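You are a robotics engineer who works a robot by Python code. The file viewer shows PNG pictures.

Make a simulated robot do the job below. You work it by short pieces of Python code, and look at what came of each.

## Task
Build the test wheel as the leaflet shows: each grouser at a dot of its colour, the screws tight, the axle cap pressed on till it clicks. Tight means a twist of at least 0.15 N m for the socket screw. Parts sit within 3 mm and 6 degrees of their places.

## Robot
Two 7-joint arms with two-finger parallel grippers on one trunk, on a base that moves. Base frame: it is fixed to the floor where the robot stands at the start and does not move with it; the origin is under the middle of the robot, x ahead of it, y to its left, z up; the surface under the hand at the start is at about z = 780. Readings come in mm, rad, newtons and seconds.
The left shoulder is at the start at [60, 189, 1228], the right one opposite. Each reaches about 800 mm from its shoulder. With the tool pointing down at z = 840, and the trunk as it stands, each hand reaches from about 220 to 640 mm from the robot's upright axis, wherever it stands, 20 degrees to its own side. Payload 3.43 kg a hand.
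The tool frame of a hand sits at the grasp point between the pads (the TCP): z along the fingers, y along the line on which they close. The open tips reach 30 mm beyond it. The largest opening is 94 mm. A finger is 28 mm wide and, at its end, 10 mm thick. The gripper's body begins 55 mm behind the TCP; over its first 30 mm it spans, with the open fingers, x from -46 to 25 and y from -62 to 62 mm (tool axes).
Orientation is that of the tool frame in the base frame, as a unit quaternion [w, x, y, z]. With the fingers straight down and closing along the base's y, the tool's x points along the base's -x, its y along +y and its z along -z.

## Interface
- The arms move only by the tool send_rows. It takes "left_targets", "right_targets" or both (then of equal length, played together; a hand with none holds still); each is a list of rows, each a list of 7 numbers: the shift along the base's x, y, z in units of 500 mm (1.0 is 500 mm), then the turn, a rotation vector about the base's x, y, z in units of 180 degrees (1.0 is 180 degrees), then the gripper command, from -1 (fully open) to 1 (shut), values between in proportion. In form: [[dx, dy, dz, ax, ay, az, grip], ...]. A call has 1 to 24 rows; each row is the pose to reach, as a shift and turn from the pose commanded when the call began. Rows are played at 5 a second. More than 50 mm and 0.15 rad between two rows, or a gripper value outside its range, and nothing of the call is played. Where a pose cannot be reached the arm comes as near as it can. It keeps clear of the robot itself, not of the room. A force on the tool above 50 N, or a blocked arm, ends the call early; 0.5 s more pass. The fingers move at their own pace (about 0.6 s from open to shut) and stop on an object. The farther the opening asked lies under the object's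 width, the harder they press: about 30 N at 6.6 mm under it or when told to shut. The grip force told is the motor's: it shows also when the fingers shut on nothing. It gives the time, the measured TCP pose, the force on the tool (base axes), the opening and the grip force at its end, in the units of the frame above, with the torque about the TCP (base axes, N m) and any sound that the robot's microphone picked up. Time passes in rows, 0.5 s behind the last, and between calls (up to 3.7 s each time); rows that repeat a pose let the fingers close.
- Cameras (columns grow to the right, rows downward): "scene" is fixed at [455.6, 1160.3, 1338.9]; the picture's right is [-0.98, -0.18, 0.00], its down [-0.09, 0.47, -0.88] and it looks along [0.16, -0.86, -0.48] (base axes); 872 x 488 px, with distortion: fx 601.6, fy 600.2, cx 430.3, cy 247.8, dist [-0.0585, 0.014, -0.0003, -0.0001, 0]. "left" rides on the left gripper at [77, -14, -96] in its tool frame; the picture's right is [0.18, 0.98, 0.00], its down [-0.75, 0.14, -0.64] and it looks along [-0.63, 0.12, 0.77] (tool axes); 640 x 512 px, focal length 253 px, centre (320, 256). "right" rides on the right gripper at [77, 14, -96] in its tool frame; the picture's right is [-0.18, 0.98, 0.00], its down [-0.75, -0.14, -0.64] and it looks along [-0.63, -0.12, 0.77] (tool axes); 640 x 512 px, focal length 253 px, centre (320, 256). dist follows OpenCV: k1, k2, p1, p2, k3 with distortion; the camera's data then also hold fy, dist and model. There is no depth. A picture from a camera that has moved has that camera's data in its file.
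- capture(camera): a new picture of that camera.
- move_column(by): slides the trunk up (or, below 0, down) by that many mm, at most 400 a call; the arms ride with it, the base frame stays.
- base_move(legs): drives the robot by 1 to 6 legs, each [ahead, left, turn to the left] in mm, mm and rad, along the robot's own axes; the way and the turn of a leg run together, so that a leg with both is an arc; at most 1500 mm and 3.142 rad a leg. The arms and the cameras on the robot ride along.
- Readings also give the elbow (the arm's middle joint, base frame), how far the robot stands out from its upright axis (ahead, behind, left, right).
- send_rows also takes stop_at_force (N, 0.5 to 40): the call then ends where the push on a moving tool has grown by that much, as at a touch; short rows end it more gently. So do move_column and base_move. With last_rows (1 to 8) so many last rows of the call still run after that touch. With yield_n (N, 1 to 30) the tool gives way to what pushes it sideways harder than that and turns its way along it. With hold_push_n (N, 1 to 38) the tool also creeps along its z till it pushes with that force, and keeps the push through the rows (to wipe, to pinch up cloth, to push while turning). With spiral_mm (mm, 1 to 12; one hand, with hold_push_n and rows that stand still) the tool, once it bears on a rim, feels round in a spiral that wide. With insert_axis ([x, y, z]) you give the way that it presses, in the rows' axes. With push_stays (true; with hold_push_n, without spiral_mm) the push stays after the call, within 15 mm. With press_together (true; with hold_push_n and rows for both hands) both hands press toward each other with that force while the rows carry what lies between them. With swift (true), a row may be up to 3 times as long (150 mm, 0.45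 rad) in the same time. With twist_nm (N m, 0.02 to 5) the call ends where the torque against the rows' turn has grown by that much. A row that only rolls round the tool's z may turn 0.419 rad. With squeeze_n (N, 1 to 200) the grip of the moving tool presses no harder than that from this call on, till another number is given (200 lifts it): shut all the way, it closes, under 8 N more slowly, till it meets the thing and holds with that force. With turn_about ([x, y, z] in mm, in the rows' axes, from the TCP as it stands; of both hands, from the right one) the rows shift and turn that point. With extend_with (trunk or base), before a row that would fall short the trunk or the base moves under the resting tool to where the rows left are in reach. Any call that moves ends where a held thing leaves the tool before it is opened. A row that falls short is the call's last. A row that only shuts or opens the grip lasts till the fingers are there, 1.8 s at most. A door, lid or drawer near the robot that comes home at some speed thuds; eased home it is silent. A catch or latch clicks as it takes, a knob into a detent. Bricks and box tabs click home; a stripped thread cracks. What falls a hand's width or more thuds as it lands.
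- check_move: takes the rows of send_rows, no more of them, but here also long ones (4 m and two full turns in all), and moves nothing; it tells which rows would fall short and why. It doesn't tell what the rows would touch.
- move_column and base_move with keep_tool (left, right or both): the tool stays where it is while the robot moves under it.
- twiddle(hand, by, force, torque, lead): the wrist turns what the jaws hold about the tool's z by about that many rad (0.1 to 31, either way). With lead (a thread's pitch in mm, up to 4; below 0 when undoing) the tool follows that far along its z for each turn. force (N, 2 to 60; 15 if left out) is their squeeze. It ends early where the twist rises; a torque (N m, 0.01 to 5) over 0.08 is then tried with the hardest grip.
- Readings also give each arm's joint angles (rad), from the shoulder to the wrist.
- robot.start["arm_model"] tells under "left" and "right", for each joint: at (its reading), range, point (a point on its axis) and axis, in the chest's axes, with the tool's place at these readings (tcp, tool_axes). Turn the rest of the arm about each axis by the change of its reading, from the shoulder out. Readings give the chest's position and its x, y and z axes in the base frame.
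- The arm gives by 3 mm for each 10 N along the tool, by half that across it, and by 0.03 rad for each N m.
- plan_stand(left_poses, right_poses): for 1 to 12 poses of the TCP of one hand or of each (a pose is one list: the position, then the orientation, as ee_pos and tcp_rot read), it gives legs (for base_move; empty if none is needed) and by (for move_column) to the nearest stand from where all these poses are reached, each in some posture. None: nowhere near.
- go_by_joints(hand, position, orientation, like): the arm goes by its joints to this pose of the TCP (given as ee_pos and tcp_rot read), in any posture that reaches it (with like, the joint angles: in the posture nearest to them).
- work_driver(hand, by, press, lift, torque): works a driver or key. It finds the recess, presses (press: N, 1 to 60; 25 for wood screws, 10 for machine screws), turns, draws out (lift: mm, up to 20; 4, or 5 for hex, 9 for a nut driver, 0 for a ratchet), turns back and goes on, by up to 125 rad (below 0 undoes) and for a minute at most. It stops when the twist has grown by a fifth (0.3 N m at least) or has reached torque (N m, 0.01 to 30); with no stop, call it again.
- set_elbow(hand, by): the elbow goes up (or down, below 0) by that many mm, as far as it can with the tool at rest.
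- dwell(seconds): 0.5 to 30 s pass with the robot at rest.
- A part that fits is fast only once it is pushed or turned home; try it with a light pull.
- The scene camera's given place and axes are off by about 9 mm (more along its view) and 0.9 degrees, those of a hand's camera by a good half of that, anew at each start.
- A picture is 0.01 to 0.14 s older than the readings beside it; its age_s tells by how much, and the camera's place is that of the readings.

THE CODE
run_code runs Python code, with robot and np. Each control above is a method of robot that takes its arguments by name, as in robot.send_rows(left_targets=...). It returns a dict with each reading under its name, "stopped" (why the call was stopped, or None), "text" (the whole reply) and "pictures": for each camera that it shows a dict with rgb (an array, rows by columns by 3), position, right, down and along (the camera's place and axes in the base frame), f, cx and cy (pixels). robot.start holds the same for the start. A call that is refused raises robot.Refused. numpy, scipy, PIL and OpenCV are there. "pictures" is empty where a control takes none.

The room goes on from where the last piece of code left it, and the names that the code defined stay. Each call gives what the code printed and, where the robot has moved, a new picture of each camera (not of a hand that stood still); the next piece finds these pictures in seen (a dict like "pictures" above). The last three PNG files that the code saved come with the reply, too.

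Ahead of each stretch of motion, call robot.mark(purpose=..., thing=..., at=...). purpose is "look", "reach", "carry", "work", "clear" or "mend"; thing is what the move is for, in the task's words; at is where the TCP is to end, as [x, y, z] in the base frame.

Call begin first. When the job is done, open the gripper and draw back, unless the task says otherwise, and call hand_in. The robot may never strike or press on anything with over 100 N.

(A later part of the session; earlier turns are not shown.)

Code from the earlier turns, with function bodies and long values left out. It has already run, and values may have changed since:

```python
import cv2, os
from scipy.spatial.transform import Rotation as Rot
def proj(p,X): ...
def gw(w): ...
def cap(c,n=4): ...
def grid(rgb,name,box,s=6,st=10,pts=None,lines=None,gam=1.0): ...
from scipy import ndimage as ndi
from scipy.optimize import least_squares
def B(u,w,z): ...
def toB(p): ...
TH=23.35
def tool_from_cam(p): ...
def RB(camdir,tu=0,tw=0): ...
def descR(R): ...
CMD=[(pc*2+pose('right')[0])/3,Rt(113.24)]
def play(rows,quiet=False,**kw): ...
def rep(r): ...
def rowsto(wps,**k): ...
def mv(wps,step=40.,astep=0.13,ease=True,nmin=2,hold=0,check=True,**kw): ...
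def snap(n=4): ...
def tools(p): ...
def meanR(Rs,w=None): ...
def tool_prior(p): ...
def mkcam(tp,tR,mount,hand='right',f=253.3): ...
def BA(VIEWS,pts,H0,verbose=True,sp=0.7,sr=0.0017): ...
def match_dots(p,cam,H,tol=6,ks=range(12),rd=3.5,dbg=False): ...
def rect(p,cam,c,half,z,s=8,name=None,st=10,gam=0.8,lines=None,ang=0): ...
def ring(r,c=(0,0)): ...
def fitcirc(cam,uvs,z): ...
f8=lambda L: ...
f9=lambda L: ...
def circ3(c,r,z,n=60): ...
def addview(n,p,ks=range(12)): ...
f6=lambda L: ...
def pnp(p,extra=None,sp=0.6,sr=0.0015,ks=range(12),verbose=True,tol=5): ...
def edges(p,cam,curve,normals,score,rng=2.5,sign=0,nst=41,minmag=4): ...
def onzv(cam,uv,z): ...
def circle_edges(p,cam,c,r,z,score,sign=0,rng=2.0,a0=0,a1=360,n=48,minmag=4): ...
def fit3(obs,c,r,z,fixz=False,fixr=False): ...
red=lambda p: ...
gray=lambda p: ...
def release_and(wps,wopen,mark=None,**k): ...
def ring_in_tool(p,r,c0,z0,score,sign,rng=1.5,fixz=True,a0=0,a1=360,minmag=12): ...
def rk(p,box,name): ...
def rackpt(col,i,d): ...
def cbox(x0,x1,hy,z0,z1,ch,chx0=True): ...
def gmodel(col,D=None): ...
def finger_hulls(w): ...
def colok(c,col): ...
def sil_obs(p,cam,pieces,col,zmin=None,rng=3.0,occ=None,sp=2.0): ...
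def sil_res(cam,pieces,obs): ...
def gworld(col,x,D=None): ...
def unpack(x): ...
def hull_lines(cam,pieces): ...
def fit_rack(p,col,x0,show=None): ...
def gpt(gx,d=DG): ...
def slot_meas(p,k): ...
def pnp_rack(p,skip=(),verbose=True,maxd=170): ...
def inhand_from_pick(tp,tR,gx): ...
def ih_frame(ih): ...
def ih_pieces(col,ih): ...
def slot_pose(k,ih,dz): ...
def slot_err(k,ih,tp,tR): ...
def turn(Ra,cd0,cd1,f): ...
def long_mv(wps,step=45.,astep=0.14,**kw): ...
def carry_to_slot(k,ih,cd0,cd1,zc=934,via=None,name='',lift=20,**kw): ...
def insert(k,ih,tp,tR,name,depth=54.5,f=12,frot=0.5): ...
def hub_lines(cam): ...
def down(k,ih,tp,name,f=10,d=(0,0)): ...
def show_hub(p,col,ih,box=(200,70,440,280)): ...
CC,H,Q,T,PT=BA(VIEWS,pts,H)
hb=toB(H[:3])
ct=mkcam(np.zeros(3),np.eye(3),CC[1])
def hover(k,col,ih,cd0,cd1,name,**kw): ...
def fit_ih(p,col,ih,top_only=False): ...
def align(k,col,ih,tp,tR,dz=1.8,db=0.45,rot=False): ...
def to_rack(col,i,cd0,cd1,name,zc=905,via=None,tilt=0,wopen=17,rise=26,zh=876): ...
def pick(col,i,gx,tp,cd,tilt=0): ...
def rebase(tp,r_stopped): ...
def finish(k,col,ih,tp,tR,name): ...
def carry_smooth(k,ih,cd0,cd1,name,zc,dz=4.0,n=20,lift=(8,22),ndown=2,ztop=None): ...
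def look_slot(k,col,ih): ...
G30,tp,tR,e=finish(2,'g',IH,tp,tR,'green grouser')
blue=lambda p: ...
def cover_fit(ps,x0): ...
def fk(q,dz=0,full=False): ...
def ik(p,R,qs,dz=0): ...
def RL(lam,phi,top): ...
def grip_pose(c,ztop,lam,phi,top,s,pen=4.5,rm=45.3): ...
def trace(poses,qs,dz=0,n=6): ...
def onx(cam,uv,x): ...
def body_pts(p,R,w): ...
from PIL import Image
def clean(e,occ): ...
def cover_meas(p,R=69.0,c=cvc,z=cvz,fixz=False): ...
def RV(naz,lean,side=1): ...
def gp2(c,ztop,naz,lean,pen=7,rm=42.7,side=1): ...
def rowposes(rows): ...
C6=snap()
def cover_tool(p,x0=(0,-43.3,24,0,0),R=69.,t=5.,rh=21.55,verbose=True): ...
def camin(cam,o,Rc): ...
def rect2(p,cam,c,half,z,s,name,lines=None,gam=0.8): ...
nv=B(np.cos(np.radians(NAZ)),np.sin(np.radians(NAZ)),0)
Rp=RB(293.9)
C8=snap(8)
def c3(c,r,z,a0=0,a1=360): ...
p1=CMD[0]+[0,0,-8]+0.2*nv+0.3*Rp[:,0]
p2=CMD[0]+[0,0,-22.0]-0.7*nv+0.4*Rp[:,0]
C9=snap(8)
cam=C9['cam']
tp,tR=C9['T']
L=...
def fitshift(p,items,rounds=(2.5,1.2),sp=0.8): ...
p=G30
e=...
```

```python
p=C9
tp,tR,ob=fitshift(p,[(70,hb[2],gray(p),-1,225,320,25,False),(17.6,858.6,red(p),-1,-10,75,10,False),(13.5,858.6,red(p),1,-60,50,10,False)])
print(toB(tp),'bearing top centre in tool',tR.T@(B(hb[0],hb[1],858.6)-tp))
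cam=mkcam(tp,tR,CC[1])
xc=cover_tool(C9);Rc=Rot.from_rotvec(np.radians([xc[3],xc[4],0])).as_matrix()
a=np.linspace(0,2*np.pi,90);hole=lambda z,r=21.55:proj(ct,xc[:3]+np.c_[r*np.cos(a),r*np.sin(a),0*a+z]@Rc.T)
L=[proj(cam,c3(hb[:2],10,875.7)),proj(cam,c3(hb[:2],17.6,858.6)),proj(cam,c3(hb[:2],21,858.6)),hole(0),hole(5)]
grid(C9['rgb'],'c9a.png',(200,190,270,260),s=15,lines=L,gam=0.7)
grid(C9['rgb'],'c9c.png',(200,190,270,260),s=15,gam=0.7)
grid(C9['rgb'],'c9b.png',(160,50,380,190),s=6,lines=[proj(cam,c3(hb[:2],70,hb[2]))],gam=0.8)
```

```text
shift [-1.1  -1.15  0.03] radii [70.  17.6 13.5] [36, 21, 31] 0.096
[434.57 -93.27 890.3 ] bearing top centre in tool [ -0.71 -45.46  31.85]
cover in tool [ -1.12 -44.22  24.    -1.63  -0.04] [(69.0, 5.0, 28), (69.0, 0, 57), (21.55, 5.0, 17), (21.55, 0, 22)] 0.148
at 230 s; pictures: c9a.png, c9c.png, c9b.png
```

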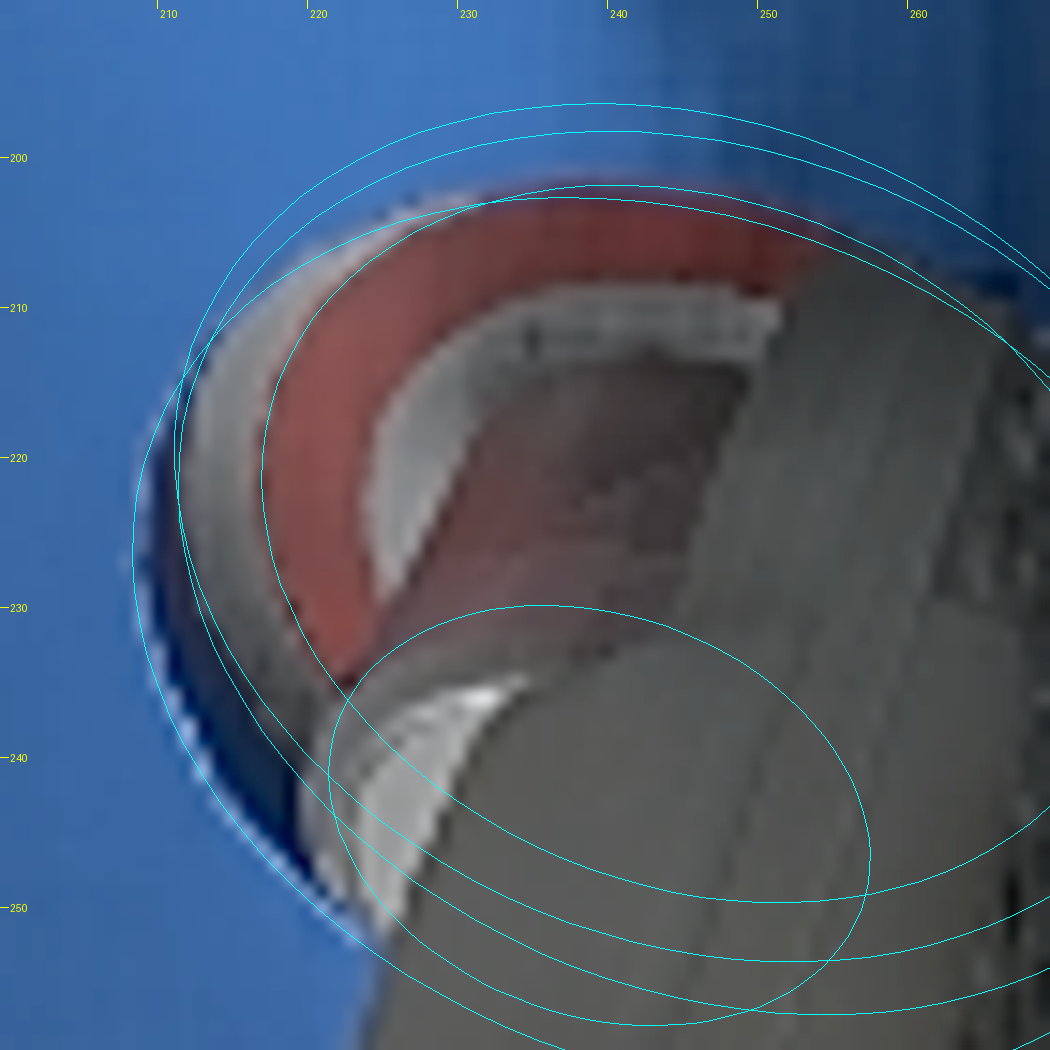

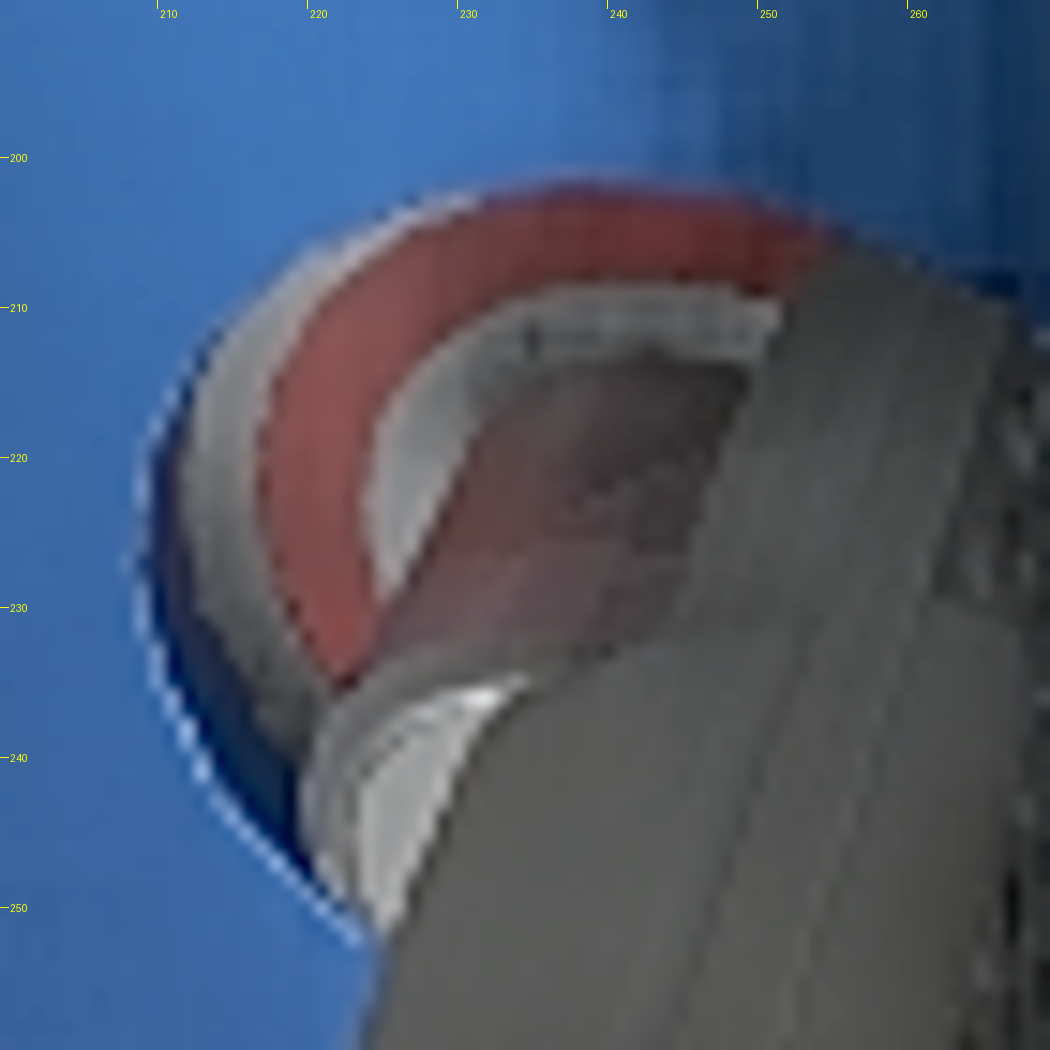

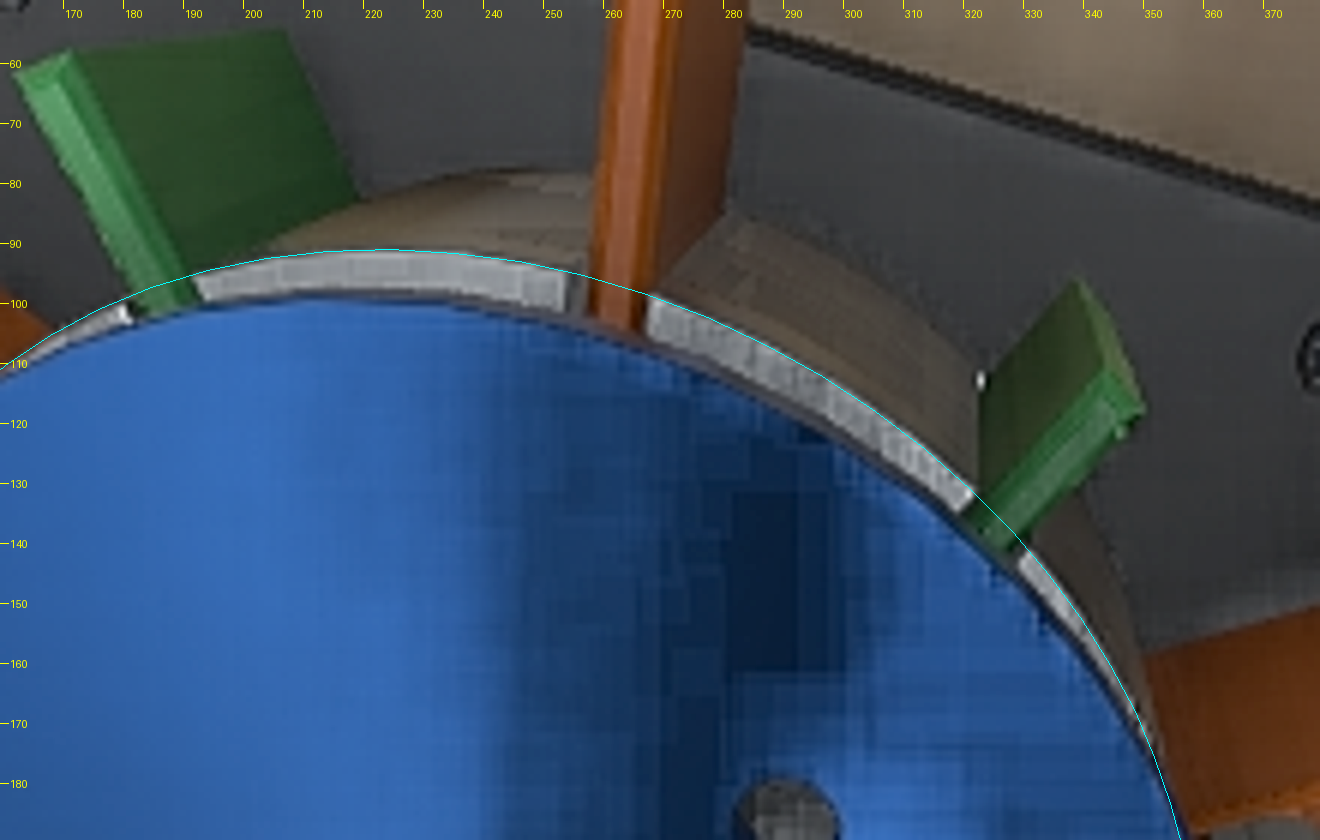

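```python
CMD[0][2]=889.9
d=1.6*nv/500
r=play([list(0.4*d)+[0,0,0,gw(54.5)],list(d)+[0,0,0,gw(54.5)],list(d)+[0,0,0,gw(54.5)]])
C10=snap(8);pnp(C10);cover_tool(C10,x0=(-1,-45,32,0,0))
Image.fromarray(C10['rgb']).crop((60,20,440,340)).resize((1140,960),Image.LANCZOS).save('c10.png')
S10=cap('scene',8);grid(S10['rgb'],'s10.png',(465,160,565,250),s=10)
```

```text
t 231.1 cmd [433.01 -94.54 889.9 ] [293.9   0.   -0. ] | read [434.55 -92.94 891.  ] [293.94   0.08   0.08] | cam [434.55 -92.94 891.  ] [293.94   0.08   0.08]
   F [-1.06 -0.19 -0.1 ] T [-0.    0.02 -0.01] w 54.2 gf 0.0 q [0.45, 0.698, 0.564, 2.054, 0.016, -0.18, -0.887] chest z 1231.6 stopped None
pnp [] [433.96 -93.52 890.  ] [293.97   0.24   0.05] shift [0. 0. 0.] res px 0.00
cover in tool [ -1.04 -44.92  29.82   5.93   1.87] [(69.0, 5.0, 29), (69.0, 0, 46), (21.55, 5.0, 19), (21.55, 0, 44)] 0.181
at 231 s; pictures: scene, right, c10.png, s10.png
```

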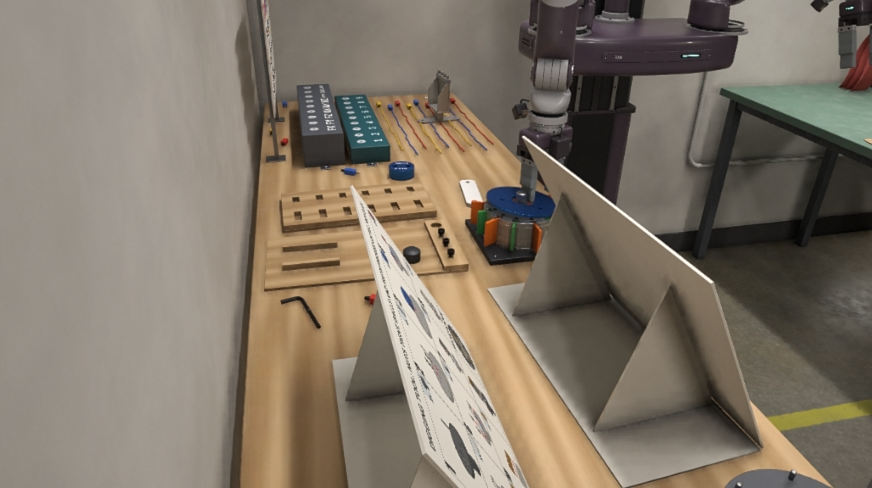

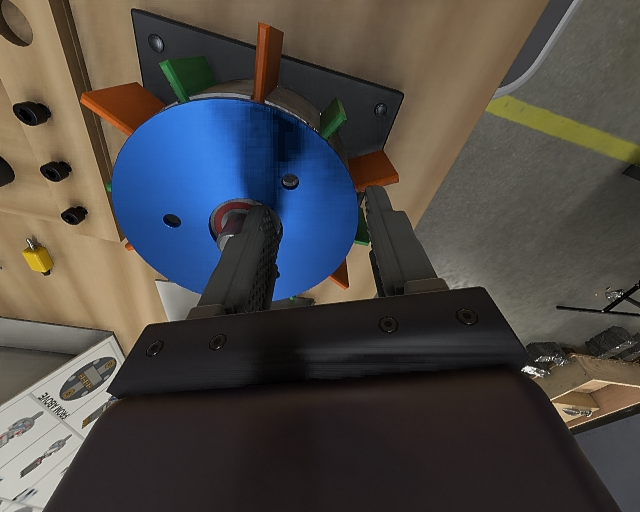

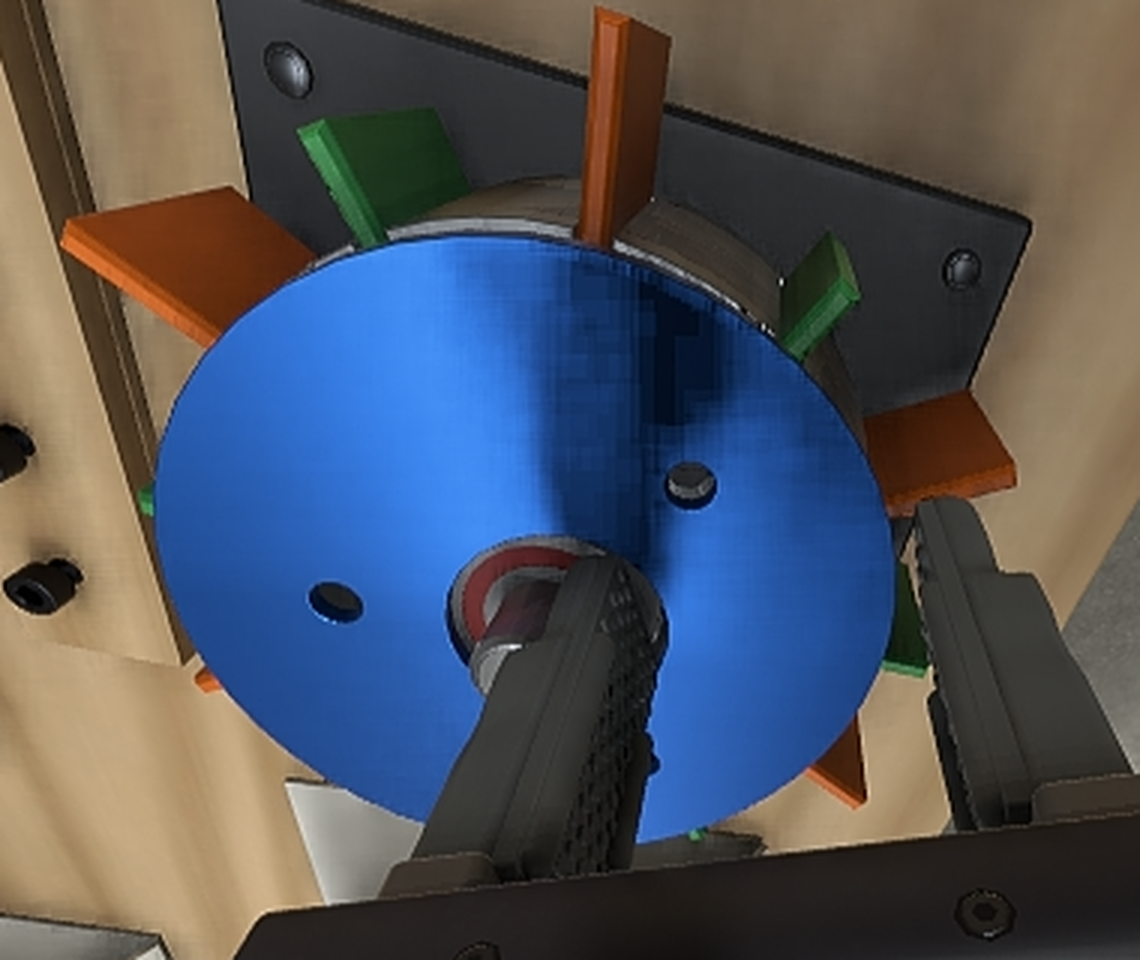

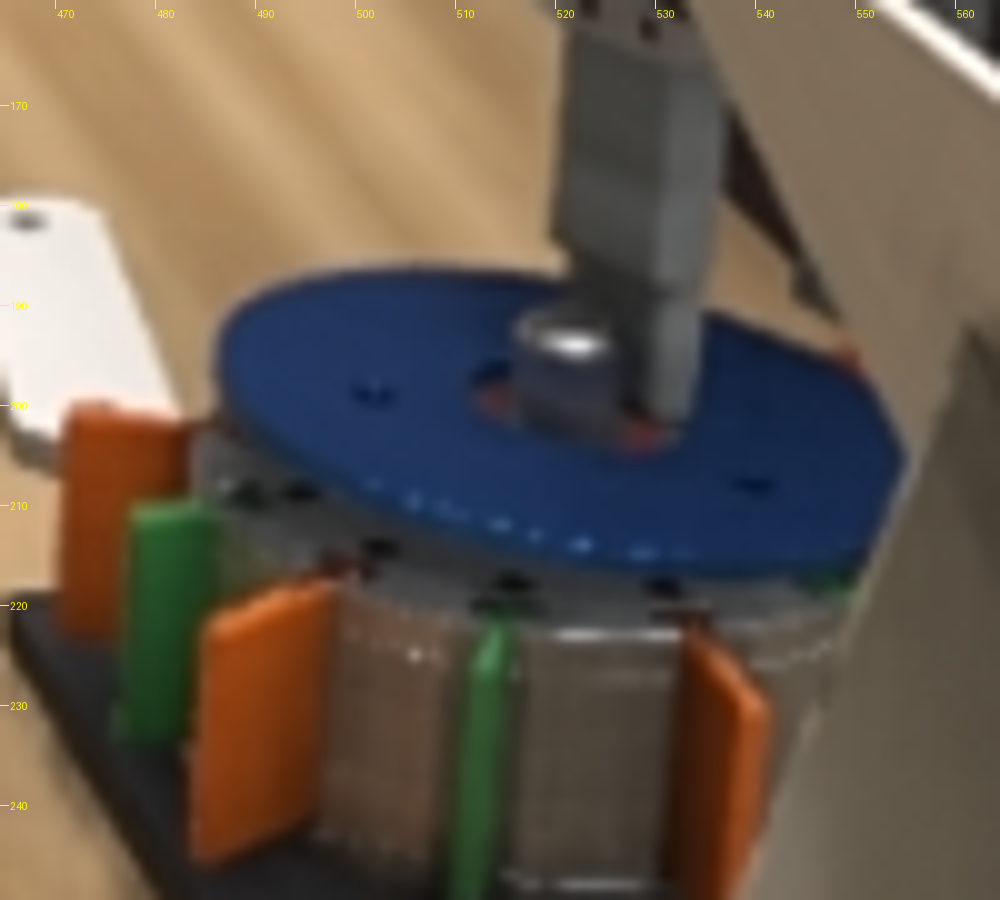

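```python
AZ=192;n2=B(np.cos(np.radians(AZ)),np.sin(np.radians(AZ)),0);Rn=RB(AZ+90);WO=26
hc=B(hb[0],hb[1],0)
pn=hc+(75+10+WO/2)*n2+[0,0,880.8]
robot.mark(purpose="work",thing="blue cover",at=[float(v) for v in hc+(69+10+WO/2)*n2+[0,0,880.8]])
wps=[(CMD[0]+2.5*nv+[0,0,5],CMD[1],gw(54)),(pn+[0,0,11]-2*n2,Rn,gw(WO)),(pn,Rn,gw(WO))]
rows=rowsto(wps,step=14)
for p_,R_,w_ in rowposes(rows):
    b=p_+R_@np.array([0,-w_/2-10,30]);print(round(np.linalg.norm((b-hc)[:2]),1),round(b[2],1),round(w_,1),end=' | ')
r=mv(wps,step=14,hold=1)
C11=snap(8);pnp(C11)
Image.fromarray(C11['rgb']).resize((1280,1024),Image.LANCZOS).save('c11.png')
```

```text
12.7 864.2 54.1 | 25.2 864.3 48.1 | 40.0 863.5 41.2 | 55.1 862.7 34.2 | 70.3 861.9 27.3 | 74.3 854.4 26.0 | 75.0 850.8 26.0 | t 233.2 cmd [380.05 -94.48 880.8 ] [282.   0.  -0.] | read [380.42 -93.43 881.4 ] [281.98   0.23  -0.1 ] | cam [380.42 -93.43 881.4 ] [281.98   0.23  -0.1 ]
   F [0.17 0.14 0.4 ] T [0.02 0.04 0.02] w 25.9 gf 0.1 q [0.244, 0.705, 0.618, 2.065, 0.019, -0.244, -0.471] chest z 1231.6 stopped None
pnp [] [380.53 -93.78 881.34] [281.95   0.23  -0.17] shift [0. 0. 0.] res px 0.00
at 233 s; pictures: scene, right, c11.png
```

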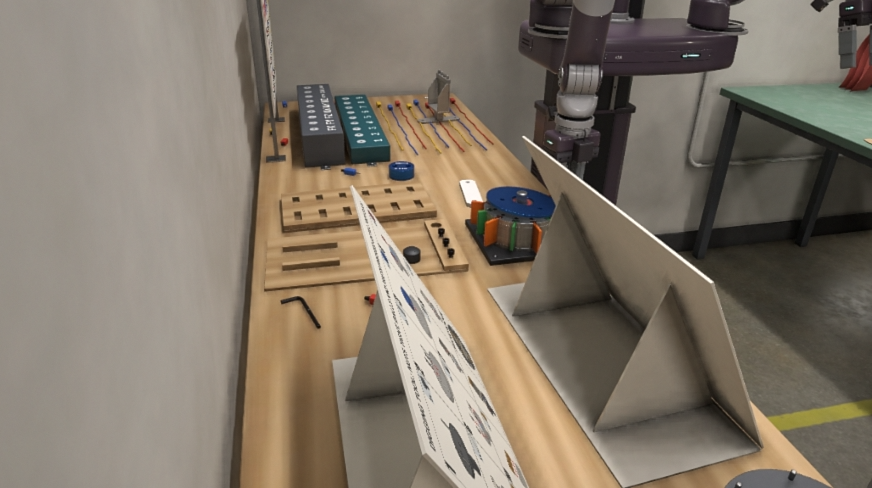

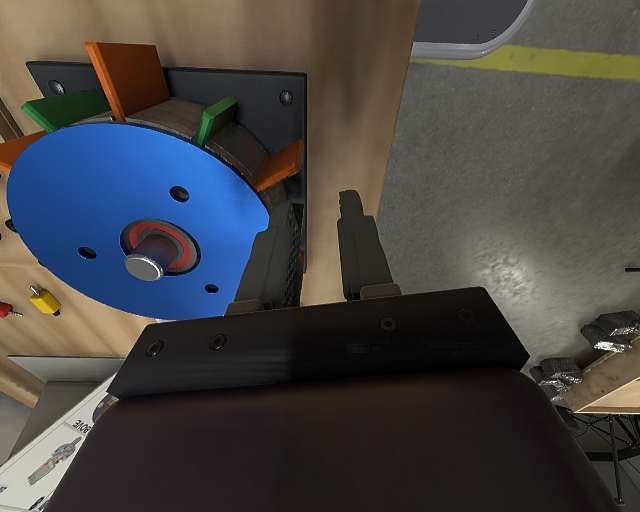

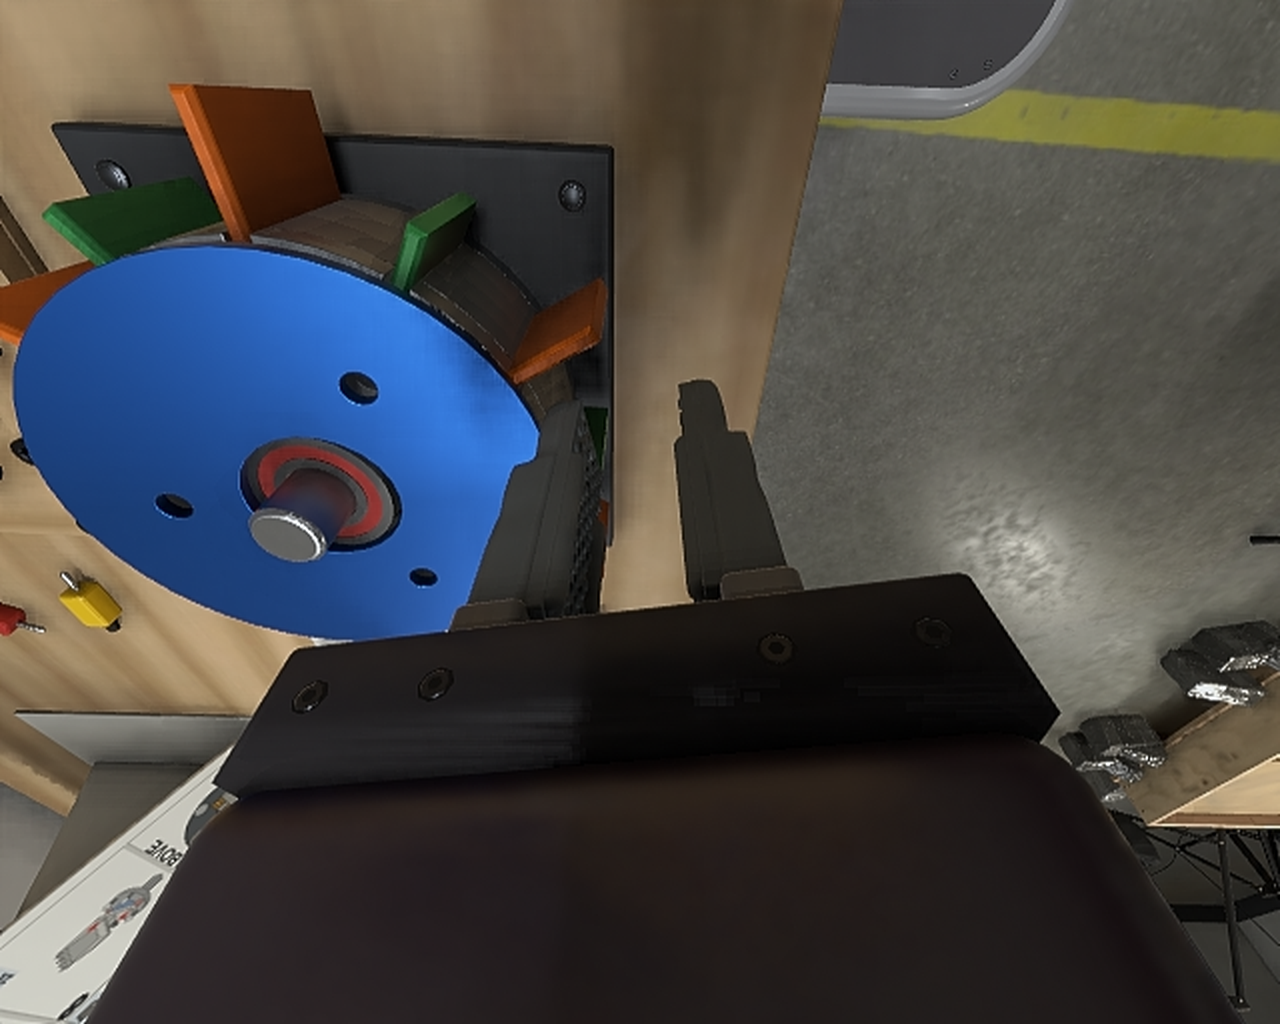

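```python
p=C11
tp,tR,ob=fitshift(p,[(17.6,858.6,red(p),-1,130,370,10,False),(13.5,858.6,red(p),1,130,350,10,False),(8.5,877.2,gray(p),-1,0,360,10,True)])
print(toB(tp));p['T']=(tp,tR);p['cam']=mkcam(tp,tR,CC[1])
def cover_world(p,x0,verbose=True,R=69.,fixR=True,rgs=(3,1.2),occ_extra=True):
    "top-face edges only: rim, centre hole, screw holes. x: u,w,z,tilt about u, tilt about w, yaw"
    x=np.array(list(x0)+[R,21.6,41.],float);sc=ndi.gaussian_filter(p['rgb'][...,2].astype(float),0.3);occ=finger_hulls(p['w'])
    Rb=Rot.from_euler('z',TH,degrees=True).as_matrix()
    if occ_extra:
        occ=occ+[cv2.convexHull(np.vstack([proj(p['cam'],c3(hb[:2],10.3,z)) for z in(858.6,877.5)]).astype(np.float32))]
    def cf(x): return camin(p['cam'],B(*x[:3]),Rb@Rot.from_rotvec(np.radians([x[3],x[4],0])).as_matrix()@Rot.from_euler('z',x[5],degrees=True).as_matrix())
    def circs(x): return [((0,0),x[6],-1,90),((0,0),x[7],1,40)]+[((x[8]*np.cos(a),x[8]*np.sin(a)),4.6,1,16) for a in np.radians([0,120,240])]
    for rg in rgs:
        cam=cf(x);ob=[]
        for c,r_,sg,n in circs(x):
            a=np.linspace(0,2*np.pi,n,endpoint=False);N=np.c_[np.cos(a),np.sin(a),0*a]
            ob.append(clean(edges(p,cam,np.r_[c,0]+r_*N,N,sc,min(rg,2) if r_<5 else rg,sg,minmag=20),occ))
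        def f(v):
            cam=cf(v);o=[[(v[6]-R)*(30 if fixR else .01)]]
            for (c,r_,sg,n),e in zip(circs(v),ob):
                if len(e): o.append(np.linalg.norm(onzv(cam,e[:,:2],0)[:,:2]-c,axis=1)-r_)
            return np.concatenate(o)
        s=least_squares(f,x,loss='soft_l1',f_scale=.15);x=s.x
    if verbose: print('cover',x,'off',x[:2]-hb[:2],[len(e) for e in ob],round(float(np.median(np.abs(s.fun))),3))
    return x,cf(x),circs(x)
xw,cc,cs=cover_world(C11,[hb[0]-2,hb[1]-0.5,860,1,-6.5,0])
rect2(C11,cc,(0,0),75,0,7,'c11r.png',lines=[ring(r_,c) for c,r_,_,_ in cs])
b=tp+tR@np.array([0,-13-10,30]);print('finger back r',(b-hc)@n2,'z',b[2])
```

```text
shift [ 0.01  0.65 -1.45] radii [17.6  13.5   8.21] [40, 40, 27] 0.14
[380.54 -93.13 879.89]
cover [474.91 -73.32 859.77   1.25  -7.51  -0.29  69.    21.61  40.99] off [-1.01  0.78] [55, 32, 16, 9, 16] 0.12
finger back r 74.145904689271 z 849.9671826495425
at 233 s; pictures: c11r.png
```

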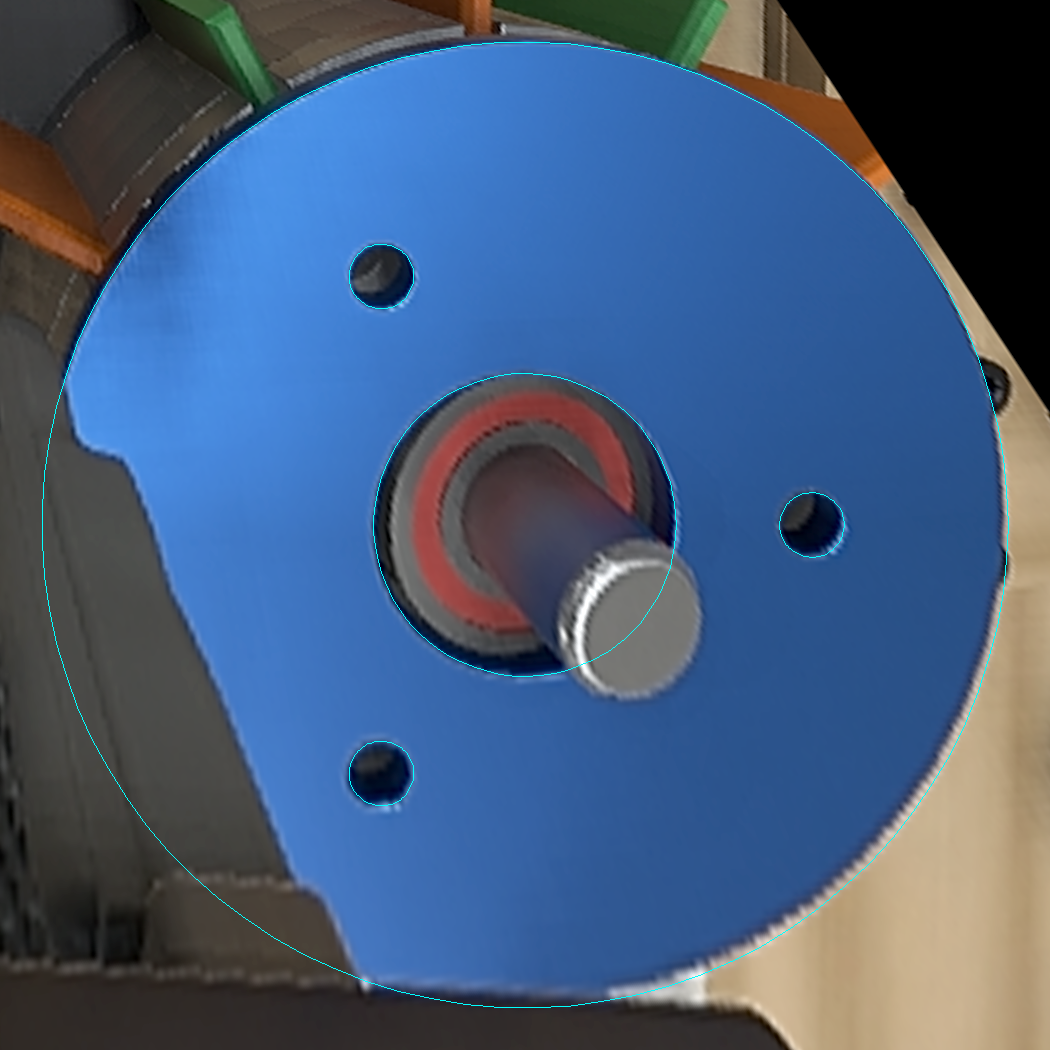

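```python
p0=CMD[0].copy()
rows=[list((-a*n2+[0,0,-b])/500)+[0,0,0,gw(WO)] for a,b in ((1.5,0.8),(3.2,1.3),(4.4,1.3),(5.2,1.3),(5.9,1.3),(5.9,1.3))]
r=play(rows,stop_at_force=4)
C12=snap(8);pnp(C12)
Image.fromarray(C12['rgb']).resize((1280,1024),Image.LANCZOS).save('c12.png')
S12=cap('scene',8);grid(S12['rgb'],'s12.png',(465,160,565,250),s=10)
```

```text
t 234.9 cmd [385.82 -93.25 879.5 ] [282.   0.  -0.] | read [385.4  -92.75 879.9 ] [281.98   0.23  -0.1 ] | cam [385.4  -92.75 879.9 ] [281.98   0.23  -0.1 ]
   F [ 0.38 -0.38  0.3 ] T [ 0.01 -0.02  0.03] w 25.9 gf 0.5 q [0.26, 0.712, 0.614, 2.054, 0.019, -0.236, -0.489] chest z 1231.6 stopped stopped in row 6 (right hand): the force on the tool changed by as much as was asked; the commanded pose now lies on the row's line, as far along as the tool got
  >> stopped in row 6 (right hand): the force on the tool changed by as much as was asked; the commanded pose now lies on the row's line, as far along as the tool got
pnp [] [384.86 -92.25 880.05] [281.97   0.25  -0.12] shift [0. 0. 0.] res px 0.00
at 235 s; pictures: scene, right, c12.png, s12.png
```

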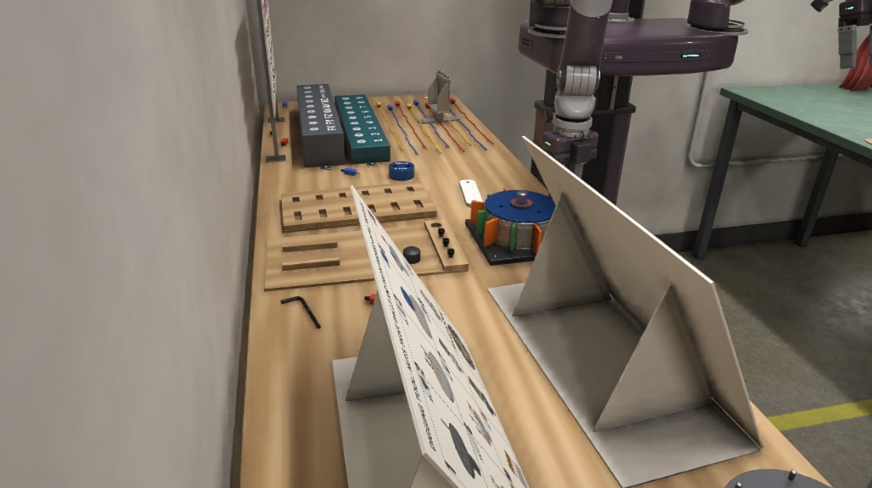

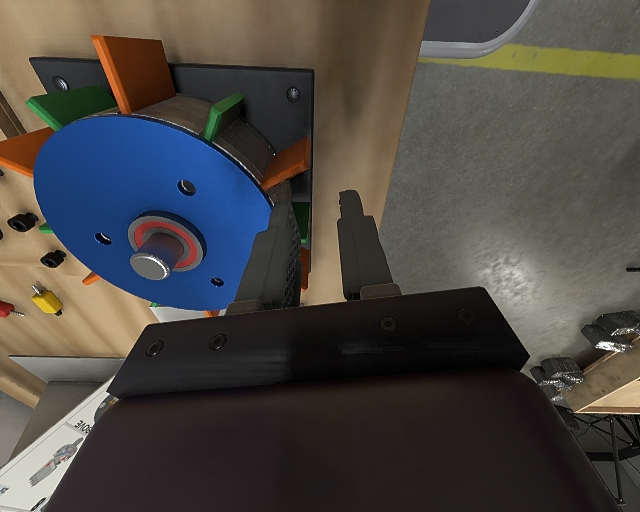

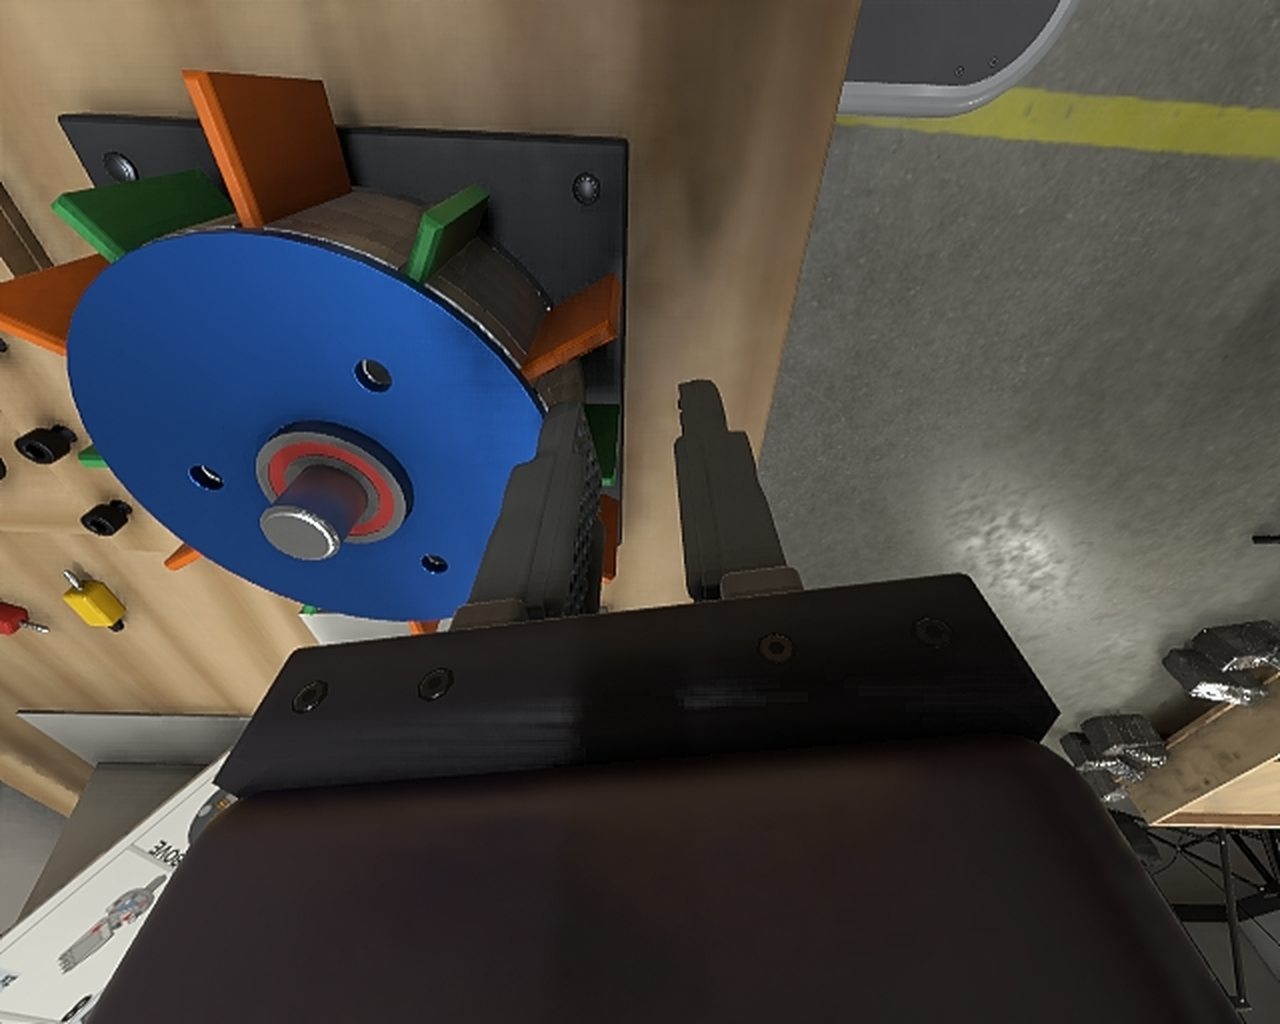

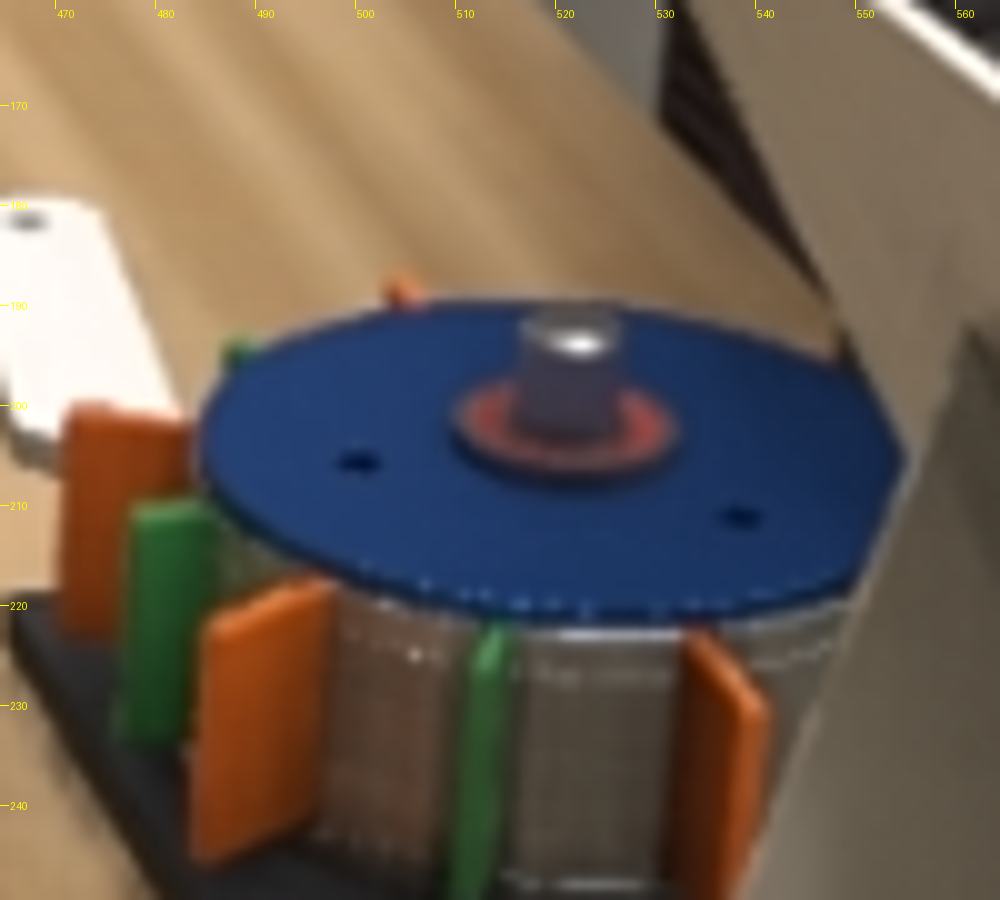

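```python
p=C12
tp,tR,ob=fitshift(p,[(17.6,858.9,red(p),-1,130,370,10,False),(13.5,858.9,red(p),1,130,350,10,False)],sp=0.4)
p['T']=(tp,tR);p['cam']=mkcam(tp,tR,CC[1]);print(toB(tp))
def cover_world(p,x0,verbose=True,R=69.,rgs=(3,1.2),skip=(),occs=()):
    x=np.array(list(x0)+[41.],float);sc=ndi.gaussian_filter(p['rgb'][...,2].astype(float)-0.5*p['rgb'][...,0],0.3);occ=finger_hulls(p['w'])+list(occs)
    Rb=Rot.from_euler('z',TH,degrees=True).as_matrix()
    occ=occ+[cv2.convexHull(np.vstack([proj(p['cam'],c3(hb[:2],r_,z)) for r_,z in((21.5,853),(21.5,859.5),(10.3,877.5))]).astype(np.float32))]
    def cf(x): return camin(p['cam'],B(*x[:3]),Rb@Rot.from_rotvec(np.radians([x[3],x[4],0])).as_matrix()@Rot.from_euler('z',x[5],degrees=True).as_matrix())
    def circs(x): return [((0,0),R,-1,90)]+[((x[6]*np.cos(a),x[6]*np.sin(a)),4.6,1,20) for i,a in enumerate(np.radians([0,120,240])) if i not in skip]
    for rg in rgs:
        cam=cf(x);ob=[]
        for c,r_,sg,n in circs(x):
            a=np.linspace(0,2*np.pi,n,endpoint=False);N=np.c_[np.cos(a),np.sin(a),0*a]
            ob.append(clean(edges(p,cam,np.r_[c,0]+r_*N,N,sc,min(rg,2) if r_<5 else rg,sg,minmag=15),occ))
        def f(v):
            cam=cf(v);o=[v[3:5]*0.5,[(v[6]-41)*3]]
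            for (c,r_,sg,n),e in zip(circs(v),ob):
                if len(e): o.append(np.linalg.norm(onzv(cam,e[:,:2],0)[:,:2]-c,axis=1)-r_)
            return np.concatenate(o)
        s=least_squares(f,x,loss='soft_l1',f_scale=.15);x=s.x
    if verbose: print('cover',x,'off',x[:2]-hb[:2],[len(e) for e in ob],round(float(np.median(np.abs(s.fun))),3))
    return x,cf(x),circs(x)
xw,cc,cs=cover_world(C12,[hb[0],hb[1],853.5,0,0,0])
ims=[]
for a in (0,120,240):
    c=hb[:2]+41*np.array([np.cos(np.radians(a-.26)),np.sin(np.radians(a-.26))])
    ims.append(np.asarray(rect(p,p['cam'],c,9,hb[2],s=22,st=2,lines=[ring(4.0)],gam=0.6)))
Image.fromarray(np.hstack(ims)).save('holes.png')
grid(C8['rgb'],'scr.png',(0,80,120,230),s=7,gam=0.6)
grid(C6['rgb'],'scr2.png',(530,270,630,345),s=12,gam=0.6)
```

```text
shift [-0.53  0.24  0.33] radii [17.6 13.5] [40, 40] 0.072
[384.33 -92.01 880.38]
cover [476.02 -73.83 853.53   0.49  -0.26  -0.01  41.01] off [0.11 0.27] [53, 20, 20, 19] 0.174
at 235 s; pictures: holes.png, scr.png, scr2.png
```

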